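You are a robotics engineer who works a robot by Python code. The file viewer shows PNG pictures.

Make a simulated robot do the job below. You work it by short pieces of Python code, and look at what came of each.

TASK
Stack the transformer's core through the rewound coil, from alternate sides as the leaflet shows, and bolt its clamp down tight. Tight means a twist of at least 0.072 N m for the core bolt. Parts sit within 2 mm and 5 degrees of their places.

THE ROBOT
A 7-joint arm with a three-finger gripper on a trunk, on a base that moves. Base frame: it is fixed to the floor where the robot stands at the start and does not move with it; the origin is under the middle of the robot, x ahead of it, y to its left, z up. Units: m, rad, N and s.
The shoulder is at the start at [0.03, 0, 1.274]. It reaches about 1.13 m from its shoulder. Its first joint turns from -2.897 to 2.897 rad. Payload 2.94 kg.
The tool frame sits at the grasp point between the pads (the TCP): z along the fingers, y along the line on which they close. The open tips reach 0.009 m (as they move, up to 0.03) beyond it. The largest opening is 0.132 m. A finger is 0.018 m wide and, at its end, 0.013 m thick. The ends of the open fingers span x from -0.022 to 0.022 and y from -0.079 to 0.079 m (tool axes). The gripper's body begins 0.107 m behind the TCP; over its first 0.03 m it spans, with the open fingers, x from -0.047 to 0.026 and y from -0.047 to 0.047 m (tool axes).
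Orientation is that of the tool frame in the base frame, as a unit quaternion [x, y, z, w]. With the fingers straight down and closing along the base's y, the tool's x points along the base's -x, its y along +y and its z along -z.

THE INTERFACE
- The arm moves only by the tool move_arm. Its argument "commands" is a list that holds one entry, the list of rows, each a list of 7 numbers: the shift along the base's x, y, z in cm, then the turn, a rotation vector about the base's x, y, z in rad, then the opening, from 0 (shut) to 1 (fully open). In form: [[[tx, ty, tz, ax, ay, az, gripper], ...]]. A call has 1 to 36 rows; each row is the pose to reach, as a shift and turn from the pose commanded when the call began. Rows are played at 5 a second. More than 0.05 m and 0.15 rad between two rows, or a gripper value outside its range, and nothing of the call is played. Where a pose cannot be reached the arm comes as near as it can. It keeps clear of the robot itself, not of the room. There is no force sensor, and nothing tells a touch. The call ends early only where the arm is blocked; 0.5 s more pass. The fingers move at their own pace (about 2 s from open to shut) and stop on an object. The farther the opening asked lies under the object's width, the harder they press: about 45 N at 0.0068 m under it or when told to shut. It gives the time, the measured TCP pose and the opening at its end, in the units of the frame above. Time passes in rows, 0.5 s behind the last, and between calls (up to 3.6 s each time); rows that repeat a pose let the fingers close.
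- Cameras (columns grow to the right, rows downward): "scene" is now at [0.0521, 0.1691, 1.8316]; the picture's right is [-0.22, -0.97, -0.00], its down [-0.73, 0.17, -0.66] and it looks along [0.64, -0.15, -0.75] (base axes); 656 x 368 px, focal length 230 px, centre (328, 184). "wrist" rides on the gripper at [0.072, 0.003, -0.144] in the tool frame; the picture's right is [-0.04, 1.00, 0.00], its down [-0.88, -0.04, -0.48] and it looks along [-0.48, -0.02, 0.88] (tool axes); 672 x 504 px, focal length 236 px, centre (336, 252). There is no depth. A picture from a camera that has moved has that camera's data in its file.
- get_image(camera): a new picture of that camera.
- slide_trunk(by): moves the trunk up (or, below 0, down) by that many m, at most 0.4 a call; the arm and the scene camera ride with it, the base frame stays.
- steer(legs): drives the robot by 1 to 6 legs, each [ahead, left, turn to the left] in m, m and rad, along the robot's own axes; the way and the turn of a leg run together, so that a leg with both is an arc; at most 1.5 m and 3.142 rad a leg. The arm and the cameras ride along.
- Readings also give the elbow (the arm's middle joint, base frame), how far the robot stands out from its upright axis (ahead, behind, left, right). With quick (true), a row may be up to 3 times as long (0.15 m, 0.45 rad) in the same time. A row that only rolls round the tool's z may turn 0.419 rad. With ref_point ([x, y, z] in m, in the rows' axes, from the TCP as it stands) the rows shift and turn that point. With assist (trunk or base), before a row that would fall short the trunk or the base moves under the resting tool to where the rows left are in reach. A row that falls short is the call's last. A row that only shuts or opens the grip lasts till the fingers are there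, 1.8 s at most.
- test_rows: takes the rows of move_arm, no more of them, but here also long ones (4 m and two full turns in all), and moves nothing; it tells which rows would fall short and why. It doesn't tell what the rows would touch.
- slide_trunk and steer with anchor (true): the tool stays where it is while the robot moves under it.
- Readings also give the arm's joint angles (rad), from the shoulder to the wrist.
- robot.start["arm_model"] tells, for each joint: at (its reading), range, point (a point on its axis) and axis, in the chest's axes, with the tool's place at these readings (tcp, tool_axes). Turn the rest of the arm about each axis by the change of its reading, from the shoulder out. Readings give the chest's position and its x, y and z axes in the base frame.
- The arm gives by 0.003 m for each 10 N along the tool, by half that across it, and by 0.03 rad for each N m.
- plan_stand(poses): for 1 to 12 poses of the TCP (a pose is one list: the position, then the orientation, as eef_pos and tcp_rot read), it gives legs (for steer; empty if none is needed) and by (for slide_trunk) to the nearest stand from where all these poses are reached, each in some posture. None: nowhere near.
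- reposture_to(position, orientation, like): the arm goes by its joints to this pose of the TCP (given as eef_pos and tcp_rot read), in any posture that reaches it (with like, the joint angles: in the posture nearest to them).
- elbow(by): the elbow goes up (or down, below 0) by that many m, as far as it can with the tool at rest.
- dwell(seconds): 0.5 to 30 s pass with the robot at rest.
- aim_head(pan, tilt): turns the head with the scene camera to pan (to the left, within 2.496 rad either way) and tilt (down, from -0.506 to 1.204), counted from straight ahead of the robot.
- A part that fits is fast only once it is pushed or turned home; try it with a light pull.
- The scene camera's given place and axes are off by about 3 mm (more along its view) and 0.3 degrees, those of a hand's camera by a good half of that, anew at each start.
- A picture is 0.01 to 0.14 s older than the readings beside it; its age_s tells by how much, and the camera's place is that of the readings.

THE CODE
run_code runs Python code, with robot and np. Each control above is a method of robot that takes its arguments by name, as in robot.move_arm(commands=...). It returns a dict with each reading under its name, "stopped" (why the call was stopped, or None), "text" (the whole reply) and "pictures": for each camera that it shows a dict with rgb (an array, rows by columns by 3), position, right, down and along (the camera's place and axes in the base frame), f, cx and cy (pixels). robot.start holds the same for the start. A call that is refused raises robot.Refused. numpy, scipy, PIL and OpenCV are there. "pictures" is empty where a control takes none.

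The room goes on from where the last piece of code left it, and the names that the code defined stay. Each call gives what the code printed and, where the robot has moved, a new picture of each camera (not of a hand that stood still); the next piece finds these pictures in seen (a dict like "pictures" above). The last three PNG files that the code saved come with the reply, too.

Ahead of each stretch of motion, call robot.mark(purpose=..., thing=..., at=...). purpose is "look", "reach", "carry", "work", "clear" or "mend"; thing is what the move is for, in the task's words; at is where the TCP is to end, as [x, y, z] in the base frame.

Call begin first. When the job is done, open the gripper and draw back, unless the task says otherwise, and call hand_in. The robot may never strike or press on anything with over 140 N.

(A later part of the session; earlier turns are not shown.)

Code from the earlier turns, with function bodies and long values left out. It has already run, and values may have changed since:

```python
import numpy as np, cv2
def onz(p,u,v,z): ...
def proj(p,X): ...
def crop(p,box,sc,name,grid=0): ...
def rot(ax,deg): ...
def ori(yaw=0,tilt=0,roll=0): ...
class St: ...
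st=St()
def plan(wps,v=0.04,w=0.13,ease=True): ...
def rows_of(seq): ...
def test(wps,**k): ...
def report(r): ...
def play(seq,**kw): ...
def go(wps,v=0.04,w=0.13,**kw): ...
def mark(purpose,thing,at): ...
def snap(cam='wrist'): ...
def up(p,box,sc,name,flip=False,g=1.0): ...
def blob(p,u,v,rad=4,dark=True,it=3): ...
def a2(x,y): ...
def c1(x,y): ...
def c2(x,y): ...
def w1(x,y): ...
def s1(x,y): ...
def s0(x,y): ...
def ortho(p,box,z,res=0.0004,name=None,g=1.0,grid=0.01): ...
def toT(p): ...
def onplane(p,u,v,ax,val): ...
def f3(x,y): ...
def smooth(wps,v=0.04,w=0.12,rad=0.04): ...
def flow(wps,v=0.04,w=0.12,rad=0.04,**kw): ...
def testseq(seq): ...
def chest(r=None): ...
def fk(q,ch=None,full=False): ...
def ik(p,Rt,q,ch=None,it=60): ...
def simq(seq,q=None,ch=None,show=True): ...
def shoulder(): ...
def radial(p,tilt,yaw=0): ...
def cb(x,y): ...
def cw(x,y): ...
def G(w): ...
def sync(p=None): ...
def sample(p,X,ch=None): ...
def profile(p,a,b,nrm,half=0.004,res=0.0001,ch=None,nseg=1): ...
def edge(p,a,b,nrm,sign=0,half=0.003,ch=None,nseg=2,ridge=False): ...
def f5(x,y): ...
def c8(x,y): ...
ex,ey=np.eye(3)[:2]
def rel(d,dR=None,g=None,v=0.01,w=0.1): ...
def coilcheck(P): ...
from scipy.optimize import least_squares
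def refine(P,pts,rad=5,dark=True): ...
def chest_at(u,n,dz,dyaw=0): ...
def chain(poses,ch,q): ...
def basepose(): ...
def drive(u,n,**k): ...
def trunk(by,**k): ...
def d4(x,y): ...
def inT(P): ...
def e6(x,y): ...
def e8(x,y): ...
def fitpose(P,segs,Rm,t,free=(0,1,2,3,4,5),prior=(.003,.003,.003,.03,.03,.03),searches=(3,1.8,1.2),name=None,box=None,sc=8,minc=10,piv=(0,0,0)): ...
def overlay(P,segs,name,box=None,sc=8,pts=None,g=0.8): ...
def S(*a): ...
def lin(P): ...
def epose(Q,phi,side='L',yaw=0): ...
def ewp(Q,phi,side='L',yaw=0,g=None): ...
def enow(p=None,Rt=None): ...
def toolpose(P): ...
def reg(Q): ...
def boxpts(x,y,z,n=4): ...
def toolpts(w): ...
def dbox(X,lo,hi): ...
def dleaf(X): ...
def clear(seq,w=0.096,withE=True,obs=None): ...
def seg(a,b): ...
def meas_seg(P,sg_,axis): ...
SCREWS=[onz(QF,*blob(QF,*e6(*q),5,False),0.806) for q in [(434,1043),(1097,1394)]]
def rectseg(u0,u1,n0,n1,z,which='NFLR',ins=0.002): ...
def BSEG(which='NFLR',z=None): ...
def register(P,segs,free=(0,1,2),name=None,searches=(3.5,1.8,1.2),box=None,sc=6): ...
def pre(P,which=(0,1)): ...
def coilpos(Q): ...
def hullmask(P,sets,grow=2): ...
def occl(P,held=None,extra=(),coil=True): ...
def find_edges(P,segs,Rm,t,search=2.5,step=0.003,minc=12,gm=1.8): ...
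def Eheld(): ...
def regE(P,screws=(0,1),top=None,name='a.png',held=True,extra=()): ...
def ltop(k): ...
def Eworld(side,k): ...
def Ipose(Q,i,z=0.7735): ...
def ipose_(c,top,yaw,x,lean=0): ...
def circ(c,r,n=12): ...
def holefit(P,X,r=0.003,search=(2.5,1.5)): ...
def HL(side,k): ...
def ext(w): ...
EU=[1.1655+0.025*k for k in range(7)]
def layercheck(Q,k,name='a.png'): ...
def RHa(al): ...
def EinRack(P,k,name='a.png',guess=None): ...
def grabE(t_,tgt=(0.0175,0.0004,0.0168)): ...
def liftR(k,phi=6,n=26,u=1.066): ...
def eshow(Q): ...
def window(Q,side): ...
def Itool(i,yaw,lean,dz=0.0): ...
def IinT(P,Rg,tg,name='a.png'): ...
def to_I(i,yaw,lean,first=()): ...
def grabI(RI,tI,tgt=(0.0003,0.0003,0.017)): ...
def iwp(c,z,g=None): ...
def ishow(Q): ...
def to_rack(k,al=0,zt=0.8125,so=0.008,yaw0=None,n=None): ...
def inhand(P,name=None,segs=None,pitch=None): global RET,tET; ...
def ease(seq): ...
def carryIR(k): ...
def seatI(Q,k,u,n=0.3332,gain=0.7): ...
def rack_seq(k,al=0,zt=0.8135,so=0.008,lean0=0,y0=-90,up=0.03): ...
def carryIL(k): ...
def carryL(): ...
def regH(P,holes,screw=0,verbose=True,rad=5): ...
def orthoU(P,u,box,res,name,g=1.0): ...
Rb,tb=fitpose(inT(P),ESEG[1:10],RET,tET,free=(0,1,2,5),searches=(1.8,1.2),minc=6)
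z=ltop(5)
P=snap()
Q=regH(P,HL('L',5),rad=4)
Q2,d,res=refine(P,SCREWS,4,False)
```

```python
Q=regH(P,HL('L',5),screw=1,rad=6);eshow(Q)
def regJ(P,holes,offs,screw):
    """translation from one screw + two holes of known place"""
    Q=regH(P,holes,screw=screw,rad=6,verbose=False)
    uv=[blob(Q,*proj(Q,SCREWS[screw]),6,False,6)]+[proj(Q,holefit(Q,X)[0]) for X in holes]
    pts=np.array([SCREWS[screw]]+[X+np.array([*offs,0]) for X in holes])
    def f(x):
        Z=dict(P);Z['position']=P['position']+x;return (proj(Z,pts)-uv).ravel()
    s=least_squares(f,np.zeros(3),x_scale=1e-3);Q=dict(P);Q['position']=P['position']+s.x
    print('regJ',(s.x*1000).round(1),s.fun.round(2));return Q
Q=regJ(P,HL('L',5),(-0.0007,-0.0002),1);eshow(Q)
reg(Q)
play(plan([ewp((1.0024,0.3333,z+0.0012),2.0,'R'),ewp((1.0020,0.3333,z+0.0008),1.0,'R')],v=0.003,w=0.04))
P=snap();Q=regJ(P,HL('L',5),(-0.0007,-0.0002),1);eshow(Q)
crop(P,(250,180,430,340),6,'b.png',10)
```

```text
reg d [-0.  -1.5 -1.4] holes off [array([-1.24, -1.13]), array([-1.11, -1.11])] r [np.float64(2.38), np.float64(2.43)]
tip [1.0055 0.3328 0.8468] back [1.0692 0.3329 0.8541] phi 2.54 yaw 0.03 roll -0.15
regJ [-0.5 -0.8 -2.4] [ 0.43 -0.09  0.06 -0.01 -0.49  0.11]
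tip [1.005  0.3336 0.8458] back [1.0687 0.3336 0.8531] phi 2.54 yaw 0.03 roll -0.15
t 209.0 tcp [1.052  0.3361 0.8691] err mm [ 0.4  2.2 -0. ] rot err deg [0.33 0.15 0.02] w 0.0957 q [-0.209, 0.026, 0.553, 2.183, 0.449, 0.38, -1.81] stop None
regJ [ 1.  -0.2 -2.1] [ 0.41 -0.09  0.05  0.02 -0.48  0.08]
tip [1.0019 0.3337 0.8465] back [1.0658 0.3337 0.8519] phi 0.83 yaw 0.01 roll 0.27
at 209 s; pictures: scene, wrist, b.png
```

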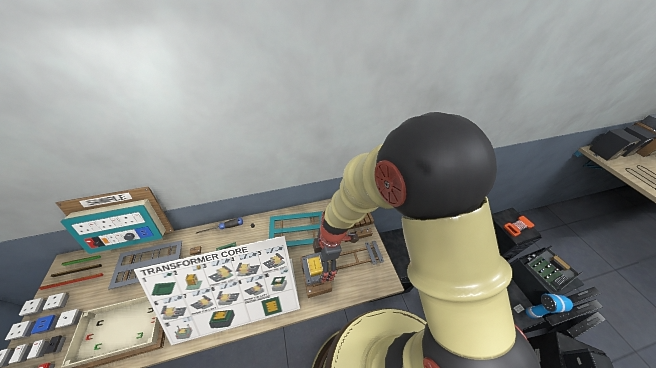

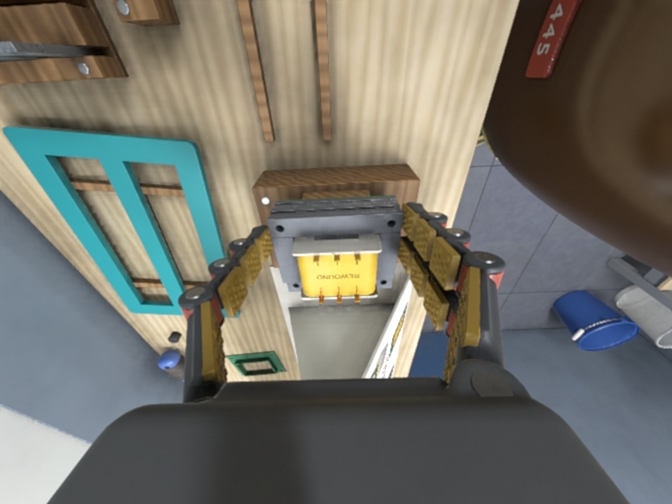

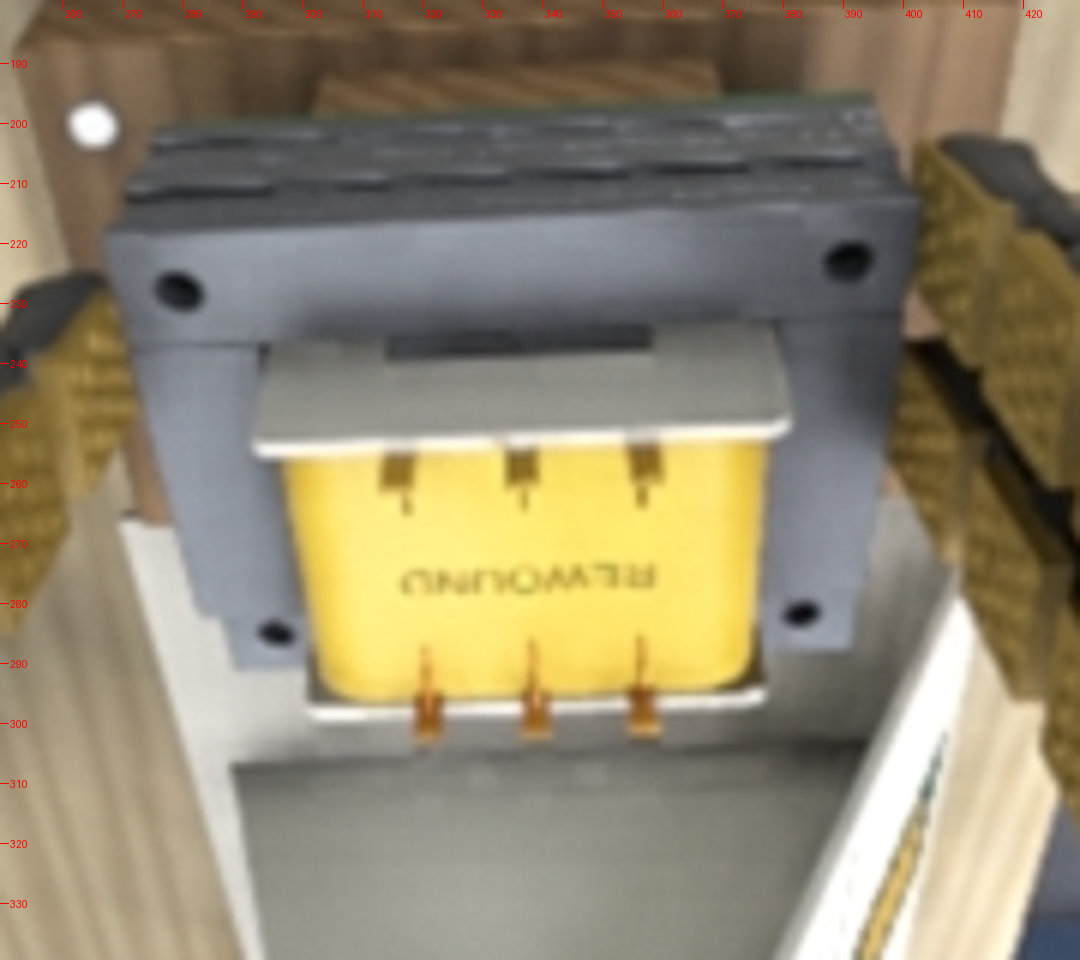

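```python
mark("clear","E lamination",st.p+[0.006,0,0.03])
go([(None,None,G(0.106))])
P=snap();Q=regJ(P,HL('L',5),(-0.0007,-0.0002),1)
for X in HL('R',6):
    h=holefit(Q,X);print((h[0]-X)*1000,h[1:])
sync()
RI,tI=to_I(5,90,4,[(st.p+[0.006,0,0.028],st.R,G(0.106)),((1.12,0.34,0.893),rot('y',6)@ori(90),G(0.106))])
```

```text
t 209.8 tcp [1.0527 0.3365 0.87  ] err mm [1.  2.6 0.9] rot err deg [0.26 0.01 0.14] w 0.1056 q [-0.211, 0.03, 0.55, 2.183, 0.442, 0.382, -1.803] stop None
regJ [-0.6 -0.8 -1. ] [ 0.42 -0.07  0.07  0.02 -0.51  0.06]
[0.9293 0.6831 0.    ] (np.float64(0.002670560312248943), 24, np.float64(0.04129425399821253))
[1.009 0.277 0.   ] (np.float64(0.0026965124938336717), 24, np.float64(0.06406876189914124))
{'single-coil': np.float64(24.7), 'pair-coil': np.float64(18.3)}
every row is in reach
t 213.2 tcp [1.2644 0.3617 0.797 ] err mm [-1.3 -1.1 -0.7] rot err deg [-0.06 -0.19 -0.11] w 0.1056 q [0.283, 0.211, 0.634, 2.023, 0.227, 0.298, -2.089] stop None
fit n 108 rms 0.36 med 0.28 d mm [-0.57  0.22 -3.53] deg [ 0.    0.   -0.06]
I in tool [ 1.8 -2.2 23. ]
at 213 s; pictures: scene, wrist, a.png
```

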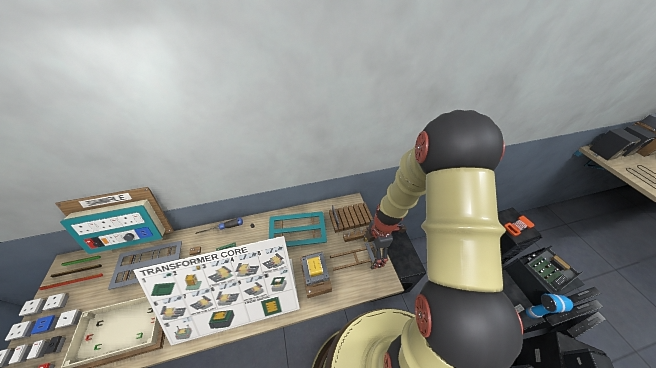

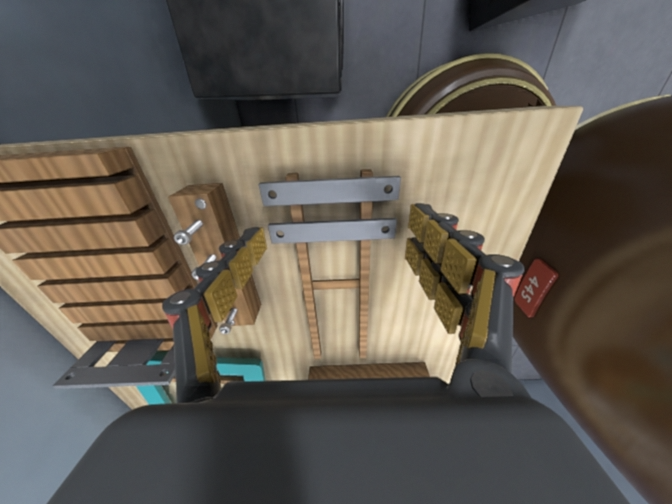

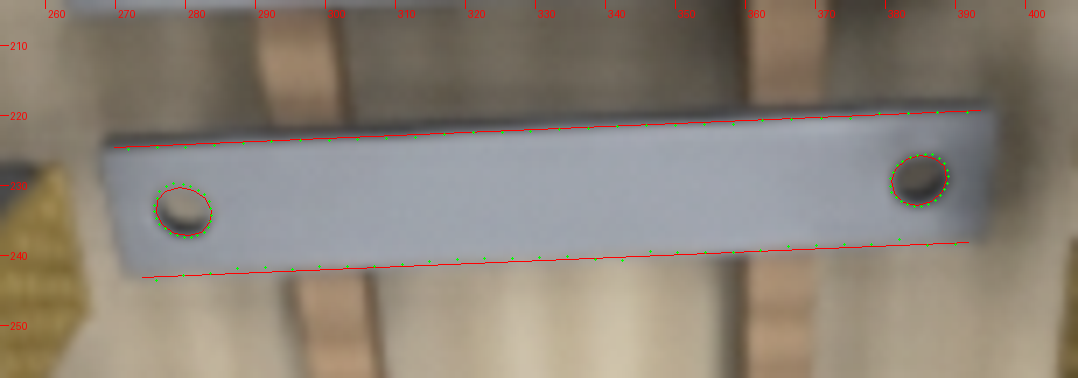

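```python
RI,tI=grabI(RI,tI,(0.0003,0.0001,0.0172))
P=carryIL(6)
Q=regH(P,HL('R',6),screw=1,rad=6);c=ishow(Q);crop(P,(200,100,480,340),4,'a.png')
```

```text
t 215.4 tcp [1.2659 0.3625 0.7907] err mm [-1.  -2.6 -1.1] rot err deg [-0.24  0.   -0.36] w 0.0959 q [0.286, 0.227, 0.639, 2.009, 0.23, 0.295, -2.094] stop None
fit n 108 rms 0.35 med 0.25 d mm [-0.41  0.05 -2.81] deg [ 0.    0.   -0.05]
I in tool [-0.2  0.6 16.8]
{'single-coil': np.float64(17.1), 'pair-coil': np.float64(16.0), 'palm-leaf': np.float64(8.3)}
every row is in reach
t 219.3 tcp [0.9946 0.335  0.903 ] err mm [0.7 0.9 0.2] rot err deg [ 0.   -0.08  0.03] w 0.0959 q [-0.429, 0.005, 0.496, 2.149, 0.141, 0.468, -1.297] stop None
reg d [-1.3 -2.3 -2.8] holes off [array([ 1.22, -0.2 ]), array([ 1.13, -0.21])] r [np.float64(2.83), np.float64(2.83)]
I centre [0.9922 0.3328 0.8864] rot [ 0.08 -0.11  0.06]
at 219 s; pictures: scene, wrist, b.png, a.png
```

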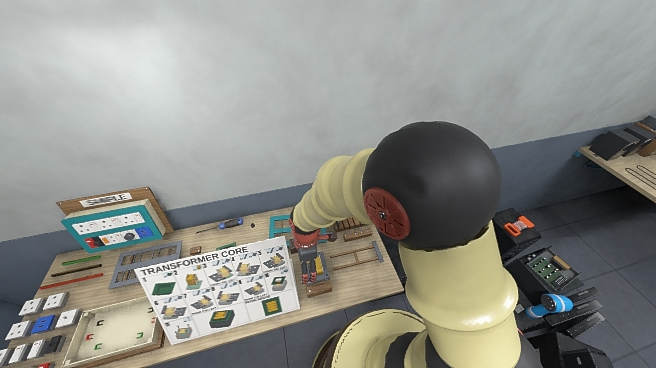

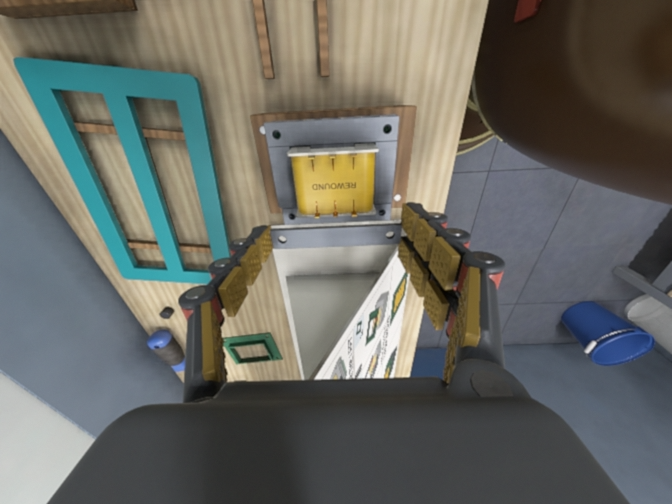

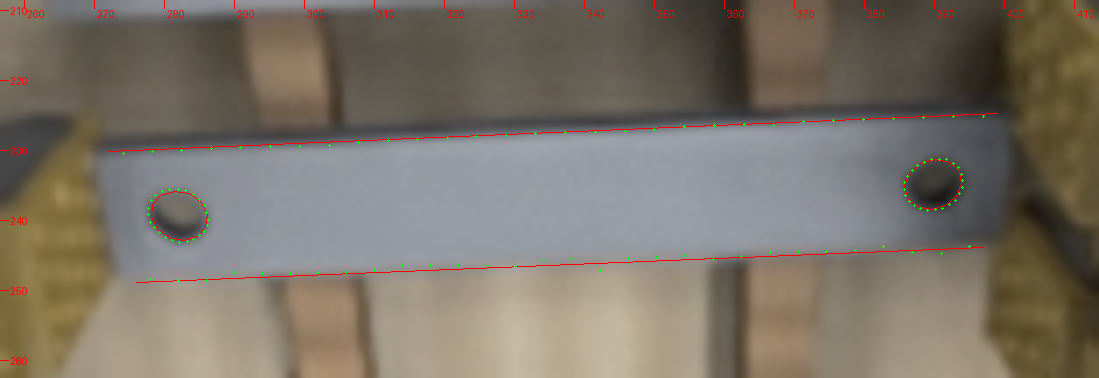

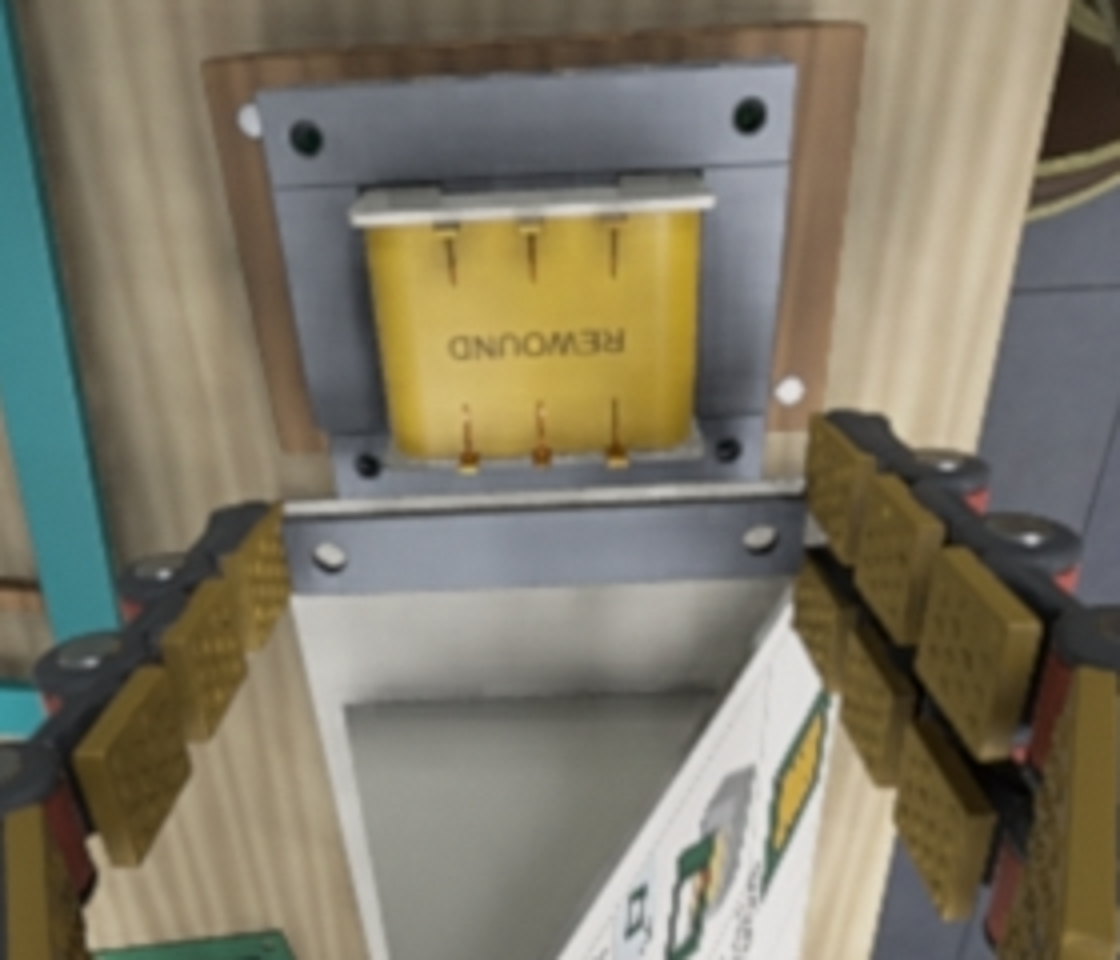

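```python
Q=regH(P,HL('R',6),screw=0,rad=5);c=ishow(Q);reg(Q)
play(ease(plan([iwp((0.9915,0.3332),ltop(6)+0.0055)],v=0.010)))
P=snap();Q=regH(P,HL('R',6),screw=0,rad=5);c=ishow(Q);crop(P,(200,100,480,340),4,'a.png')
```

```text
reg d [-1.2 -1.7 -2.8] holes off [array([1.3 , 0.41]), array([1.21, 0.39])] r [np.float64(2.83), np.float64(2.82)]
I centre [0.9923 0.3334 0.8864] rot [ 0.08 -0.11  0.06]
t 220.9 tcp [0.9938 0.3337 0.872 ] err mm [ 0.9 -0.1 -0.6] rot err deg [ 0.   -0.08  0.03] w 0.0959 q [-0.431, 0.052, 0.539, 2.131, 0.166, 0.394, -1.323] stop None
reg d [ 1.1 -4.3 -0.8] holes off [array([ 1.38, -2.17]), array([ 1.53, -2.14])] r [np.float64(2.88), np.float64(2.89)]
I centre [0.9921 0.3303 0.8563] rot [ 0.07 -0.03  0.01]
at 221 s; pictures: scene, wrist, a.png
```

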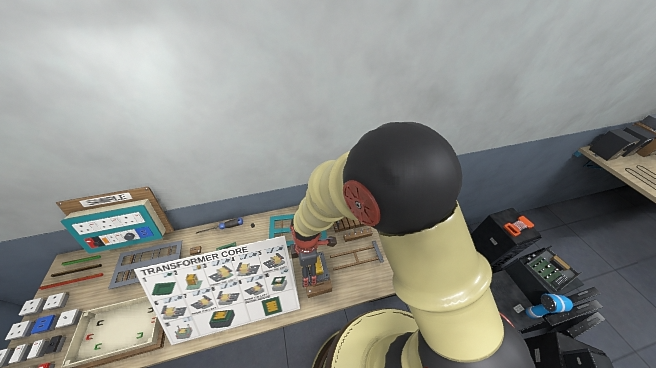

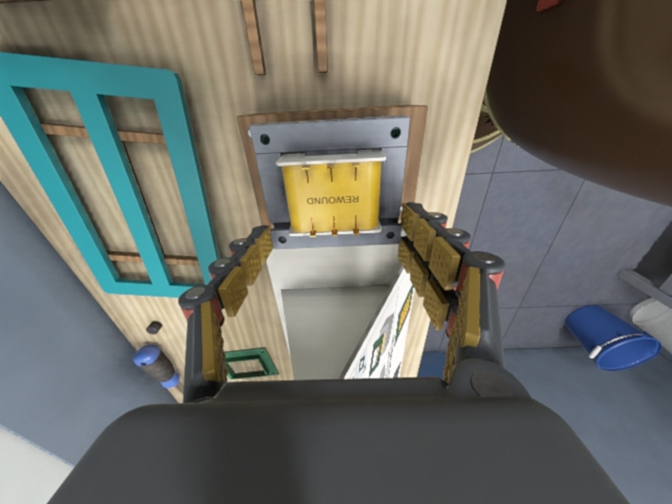

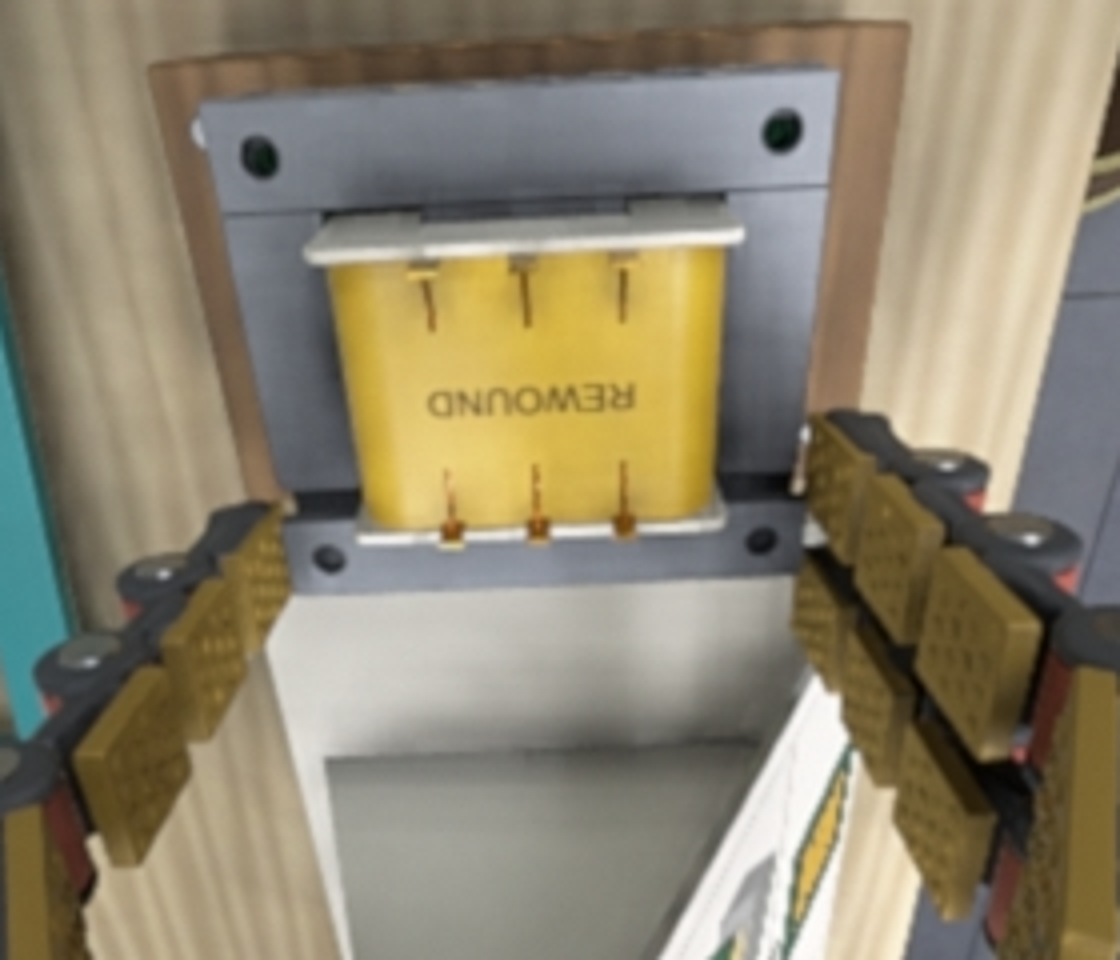

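```python
def regK(P,holes,offs,verbose=True):
    """translation from two holes of known place"""
    pts=np.array([X+np.array([*offs,0]) for X in holes]);Q=dict(P)
    for it in range(2):
        uv=np.array([proj(Q,holefit(Q,onz(Q,*blob(Q,*proj(Q,X),7),X[2]) if it==0 else X)[0]) for X in pts])
        def f(x):
            Z=dict(P);Z['position']=P['position']+x;return (proj(Z,pts)-uv).ravel()
        s=least_squares(f,np.zeros(3),x_scale=1e-3);Q=dict(P);Q['position']=P['position']+s.x
    if verbose: print('regK',(s.x*1000).round(1),s.fun.round(2))
    return Q
Q=regK(P,HL('R',6),(0.00125,0.0004));c=ishow(Q)
P=seatI(Q,6,0.9940,0.3332)
Q=regK(P,HL('R',6),(0.00125,0.0004));c=ishow(Q);print(ltop(6))
for X in HL('L',6):
    h=holefit(Q,X);print((h[0]-X)*1000,h[1:])
crop(P,(230,100,440,270),5,'a.png')
```

```text
regK [ 0.8 -1.8 -0.9] [-0.   -0.01  0.    0.01]
I centre [0.9919 0.3328 0.8562] rot [ 0.07 -0.03  0.01]
I centre [0.9919 0.3328 0.8562] rot [ 0.07 -0.03  0.01]
t 221.8 tcp [0.9951 0.3345 0.8691] err mm [-0.3  0.8  1.7] rot err deg [-0.29 -0.28  0.04] w 0.0959 q [-0.424, 0.061, 0.545, 2.126, 0.168, 0.393, -1.332] stop None
regK [ 0.5 -1.4 -0.5] [-0.01 -0.12  0.01  0.12]
I centre [0.9943 0.3335 0.8523] rot [-0.22 -0.23  0.01]
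0.8503000000000001
[-0.9591 -0.2518  0.    ] (np.float64(0.002650666148604422), 24, np.float64(0.030264278638970736))
[-0.887   1.0298  0.    ] (np.float64(0.0027364877978466925), 24, np.float64(0.04903819302174524))
at 222 s; pictures: scene, wrist, a.png
```

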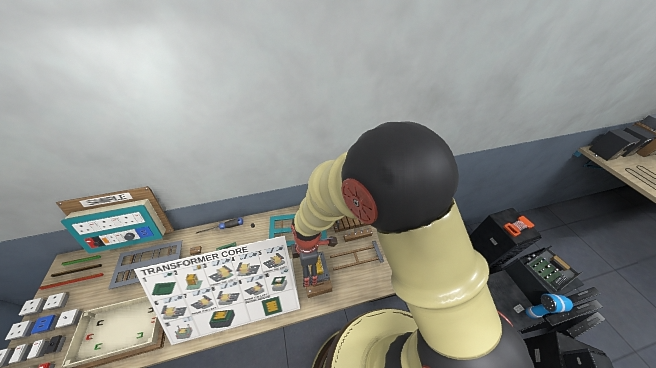

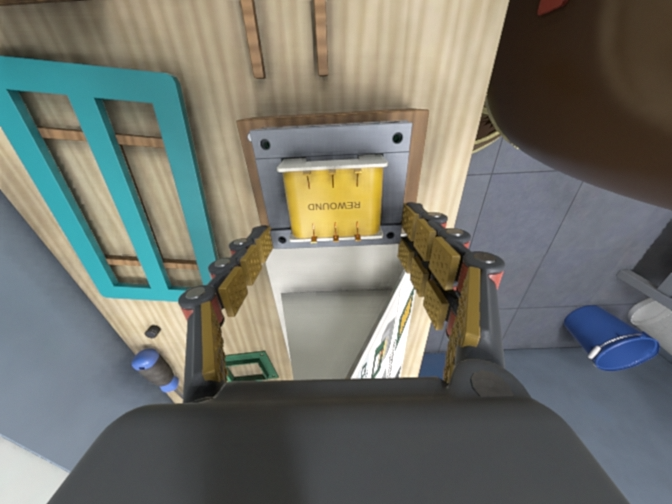

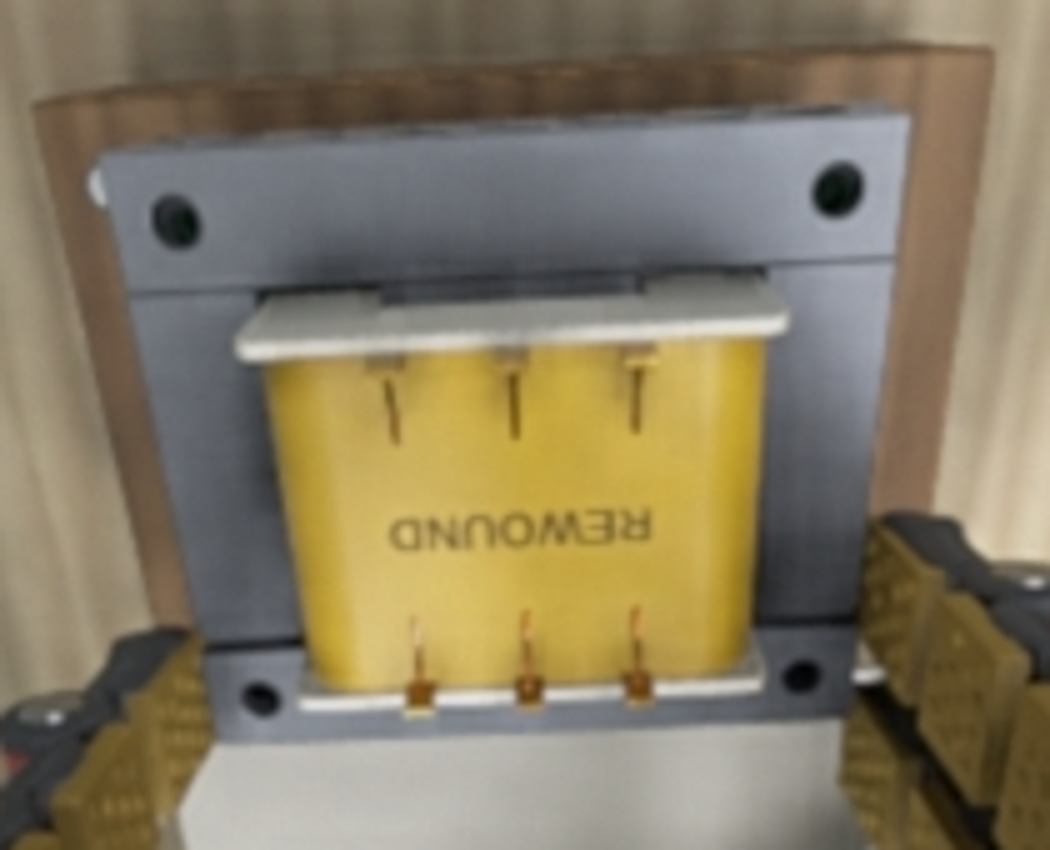

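```python
mark("clear","I lamination",st.p+[0.003,0,0.04])
go([(None,None,G(0.106))])
P=snap();Q=regK(P,HL('R',6),(0.00125,0.0004))
for X in HL('L',6):
    h=holefit(Q,X);print((h[0]-X)*1000,h[1:])
crop(P,(230,100,440,270),5,'a.png')
sync()
seq=rack_seq(0,al=11,lean0=4,y0=90,up=0.045)
print(len(seq),seq[-1][0]);testseq(seq);qs=simq(seq,show=False);print(np.array(qs)[:,5].round(2))
```

```text
t 222.5 tcp [0.9956 0.3345 0.8668] err mm [ 0.3  0.8 -0.6] rot err deg [-0.34  0.3   0.05] w 0.1057 q [-0.421, 0.059, 0.55, 2.126, 0.187, 0.387, -1.354] stop None
regK [ 1.8 -0.  -1.4] [-0.01 -0.18  0.01  0.18]
[0.4963 0.6249 0.    ] (np.float64(0.0026583178464593465), 24, np.float64(0.044376335160376715))
[0.7306 0.4831 0.    ] (np.float64(0.0027138570011211), 24, np.float64(0.05905071227643743))
{'single-coil': np.float64(22.3), 'single-Es': np.float64(5.0), 'single-rack': np.float64(20.7), 'single-bolts': np.float64(17.8), 'pair-coil': np.float64(20.6), 'pair-Es': np.float64(5.7), 'pair-rack': np.float64(8.0), 'palm-leaf': np.float64(13.1), 'palm-rack': np.float64(7.6)}
31 [1.1913 0.5498 0.8183]
every row is in reach
[0.44 0.5  0.51 0.53 0.55 0.58 0.62 0.66 0.7  0.75 0.8  0.85 0.9  0.95 1.   1.05 1.1  1.15 1.2  1.25 1.29 1.34 1.39 1.44 1.48 1.52 1.57 1.61 1.6
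 1.6  1.6 ]
at 223 s; pictures: scene, wrist, a.png
```

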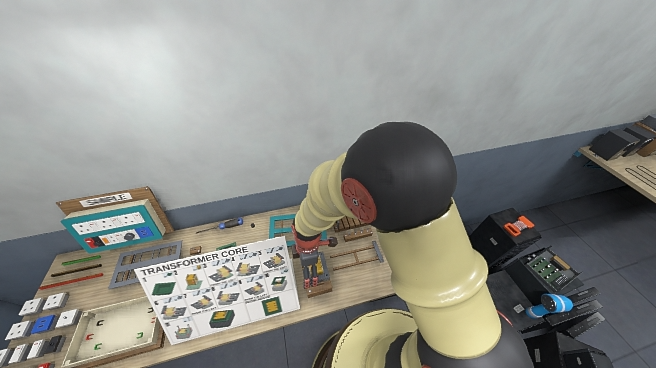

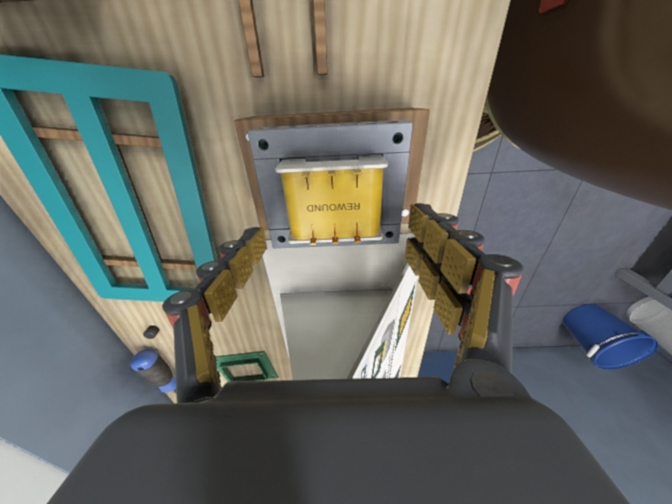

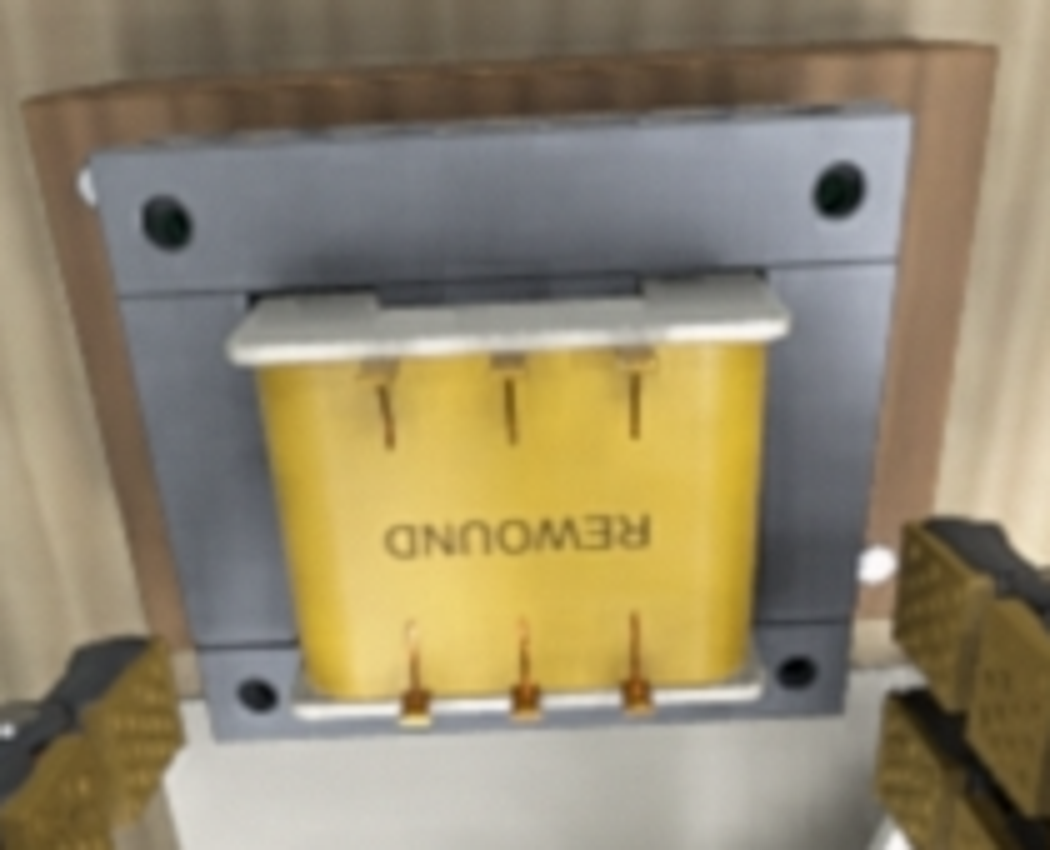

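```python
mark("reach","E lamination",seq[-1][0])
play(seq);P=snap();R1,t1=EinRack(P,0)
PW7=P
orthoU(P,1.0502,(0.28,0.81,0.39,0.885),0.0001,'b.png',1.0)
```

```text
t 229.8 tcp [1.1921 0.55   0.8186] err mm [0.8 0.2 0.3] rot err deg [-0.06  0.09  0.16] w 0.1057 q [0.449, 1.052, 0.319, 1.332, 1.054, 1.592, 0.379] stop None
fit n 34 rms 0.12 med 0.10 d mm [ 0.    0.12 -1.75] deg [ 0.    0.   -0.02]
top ridge [ 0.5  0.4 -5. ]
E in tool [15.4 -0.  23.1] world [1.166  0.5496 0.8293] by reading [1.1665 0.55   0.8294]
at 230 s; pictures: scene, wrist, a.png, b.png
```

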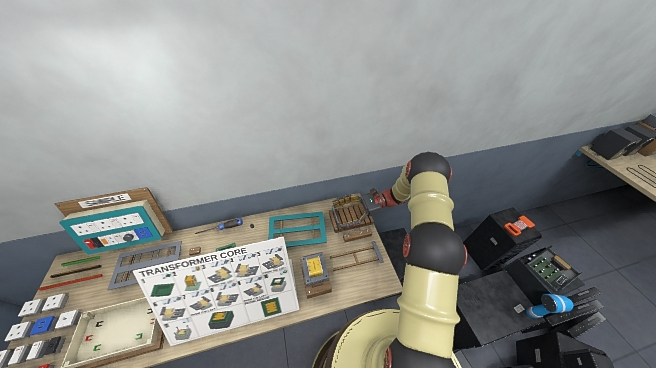

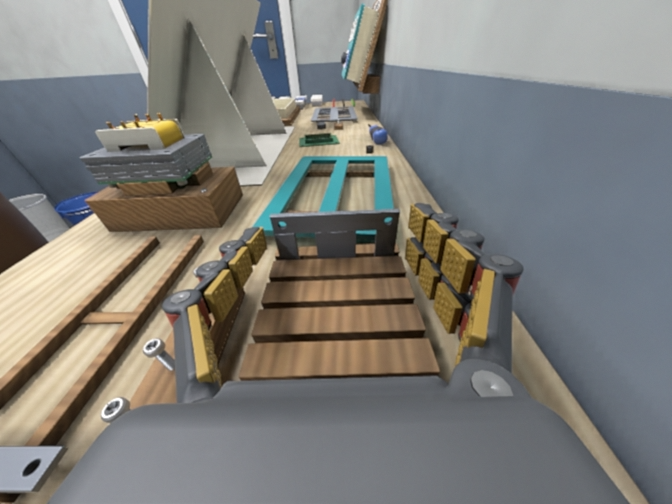

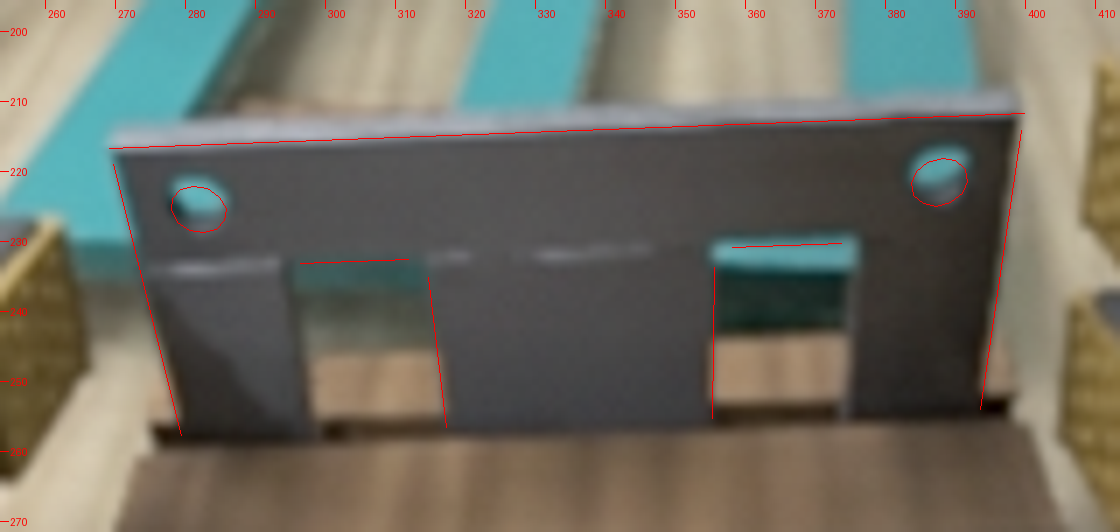

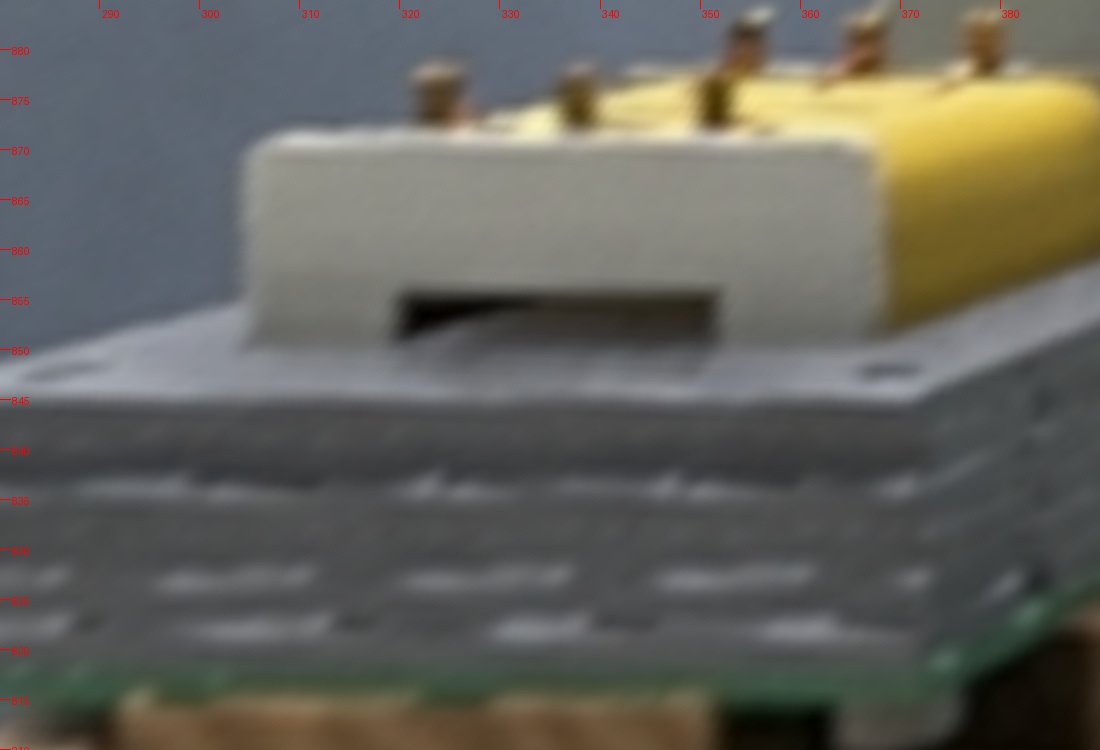

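```python
P=grabE(t1,(0.0168,0.0004,0.0140))
R1,t1=EinRack(P,0,guess=(0.0168,0.0004,0.0140));print(R1,EU)
PR0=P
ortho(P,(1.15,0.49,1.30,0.61),0.785,0.00015,'b.png')
```

```text
t 230.6 tcp [1.1827 0.5492 0.8153] err mm [ 0.1 -0.2  0.1] rot err deg [-0.15  0.06  0.23] w 0.1021 q [0.438, 1.051, 0.326, 1.339, 1.065, 1.583, 0.372] stop None
t 232.1 tcp [1.1825 0.5496 0.8154] err mm [-0.2  0.2  0.2] rot err deg [-0.24  0.37  0.22] w 0.0961 q [0.438, 1.054, 0.326, 1.335, 1.065, 1.587, 0.375] stop None
fit n 33 rms 0.40 med 0.27 d mm [ 0.   -0.14  0.54] deg [0.   0.   0.38]
top ridge [ 0.   0.  -2.1]
E in tool [16.7  0.3 13.5] world [1.1674 0.5475 0.829 ] by reading [1.1661 0.5498 0.8293]
[[-0.9826  0.0074 -0.1855]
 [ 0.0083  1.     -0.0037]
 [ 0.1855 -0.0052 -0.9826]] [1.1655, 1.1905, 1.2155, 1.2405, 1.2655, 1.2905, 1.3155000000000001]
at 232 s; pictures: scene, wrist, a.png, b.png
```

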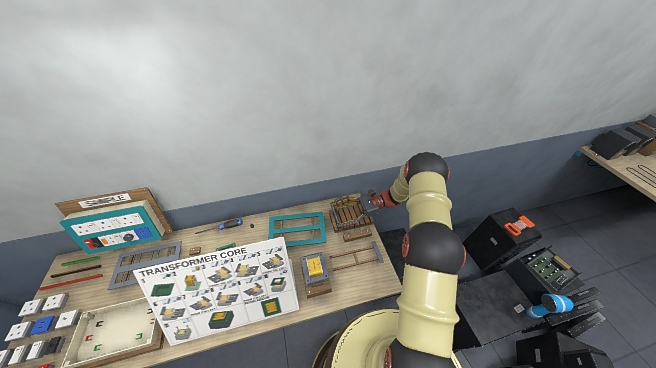

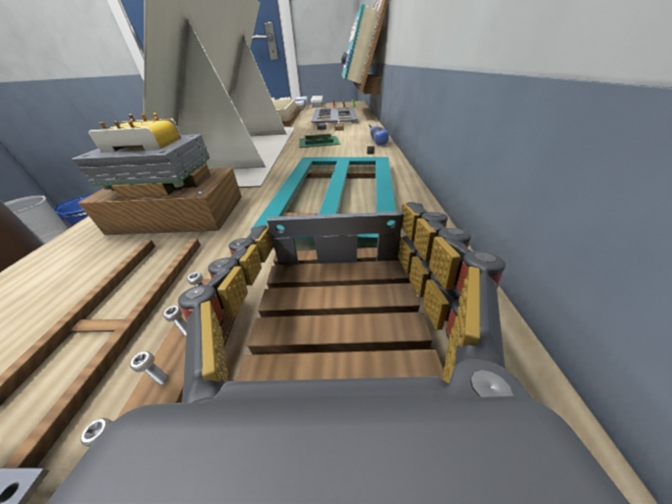

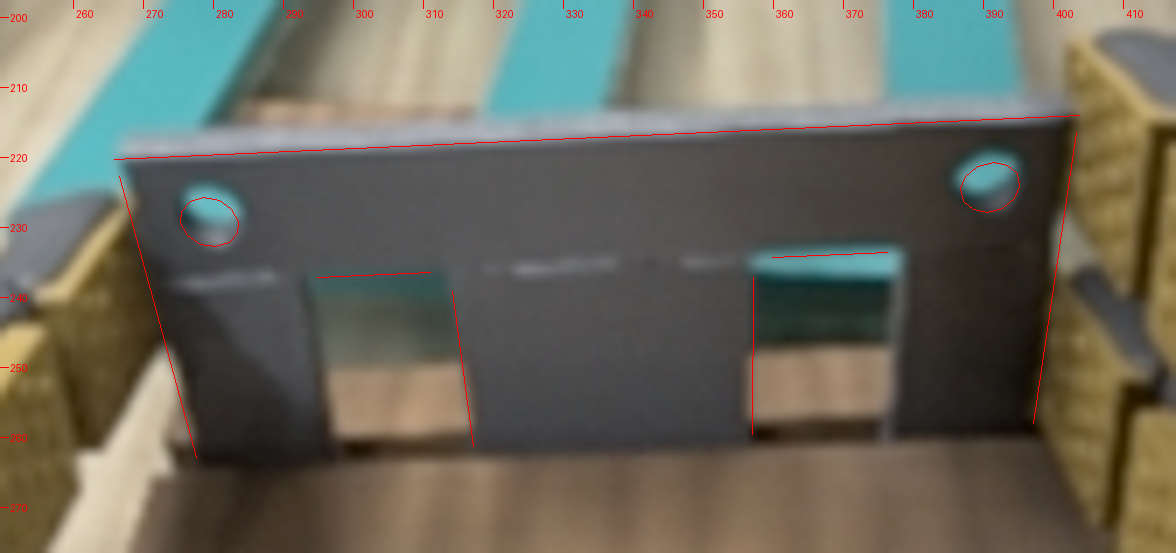

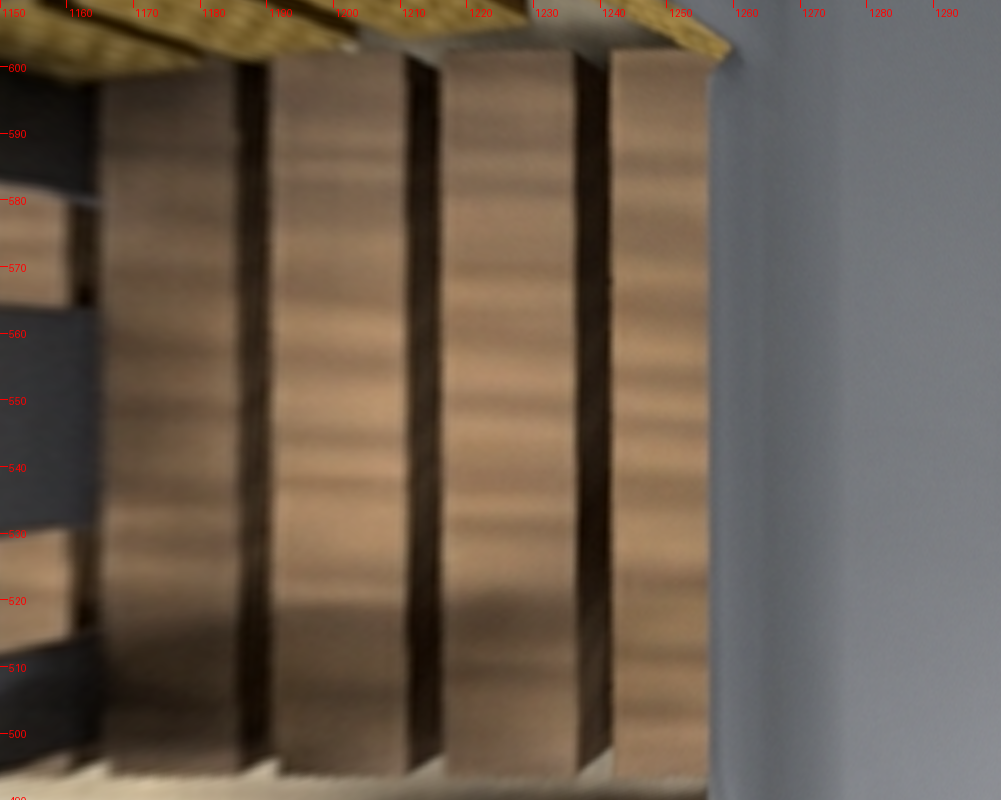

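```python
RET,tET=R1.copy(),t1.copy()
ZR=0.787
def slots(P,ks,z=ZR):
    out=[]
    for k in ks:
        a=edge(P,[EU[k]-.0028,.52,z],[EU[k]-.0028,.58,z],ex,-1,half=.0028,nseg=3)
        b=edge(P,[EU[k]+.0028,.52,z],[EU[k]+.0028,.58,z],ex,1,half=.0028,nseg=3)
        out.append((a-.0028+b+.0028)/2);print(k,'width',((b-a+.0056)*1000).round(1),'mid off',(out[-1]*1000).round(1))
    return np.array(out)
slots(PR0,(1,2,3));p,Rt=toolpose(PR0);print('E face bottom',p+Rt@(RET@[0.064,0,0]+tET))
```

```text
1 width [4.8 4.9 5. ] mid off [-0.3 -0.5 -0.6]
2 width [5.1 5.1 5.2] mid off [-0.4 -0.5 -0.5]
3 width [5.1 5.2 5.3] mid off [-0.4 -0.4 -0.5]
E face bottom [1.1674 0.5479 0.765 ]
at 232 s; pictures: none, as the robot has not moved
```

```python
sync();p0=st.p.copy()
mark("carry","E lamination",p0+[0.075,0,0])
seq=ease(smooth([(p0+[0,0,0.024],st.R,st.g),(p0+[0.004,0,0.036],st.R,st.g),(p0+[0.071,0,0.036],st.R,st.g),(p0+[0.075,0,0.0265],st.R,st.g)],v=0.014,rad=0.006))
for s_ in seq: print(((s_[0]-p0)*1000).round(1))
play(seq)
P=snap();o=slots(P,(3,4,5,6));p,Rt=toolpose(P);print('E face bottom',p+Rt@(RET@[0.064,0,0]+tET), Rt@RET)
crop(P,(220,190,460,390),5,'b.png',10)
```

```text
[ 0.   0.  12.7]
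[ 0.8  0.  25.2]
[ 6.1  0.  35. ]
[18.  0. 36.]
[30.7  0.  36. ]
[43.3  0.  36. ]
[56.  0. 36.]
[68.2  0.  35.3]
[72.4  0.  29.9]
[74.3  0.  27.4]
[75.   0.  26.5]
t 234.7 tcp [1.2592 0.55   0.8408] err mm [ 1.8  0.4 -1.1] rot err deg [ 0.01 -0.07  0.18] w 0.0961 q [0.538, 1.072, 0.281, 1.26, 0.979, 1.677, 0.438] stop None
3 width [4.1 2.7 4.9] mid off [-1.3 -0.3 -1.5]
4 width [5.  5.2 5.1] mid off [-1.2 -1.2 -1.3]
5 width [5.1 5.1 5.1] mid off [-1.1 -1.2 -1.2]
6 width [5.2 5.2 5.3] mid off [-0.9 -1.  -1.1]
E face bottom [1.2429 0.549  0.7903] [[ 0.0003  0.0007  1.    ]
 [ 0.0041  1.     -0.0007]
 [-1.      0.0041  0.0003]]
at 235 s; pictures: scene, wrist, b.png
```

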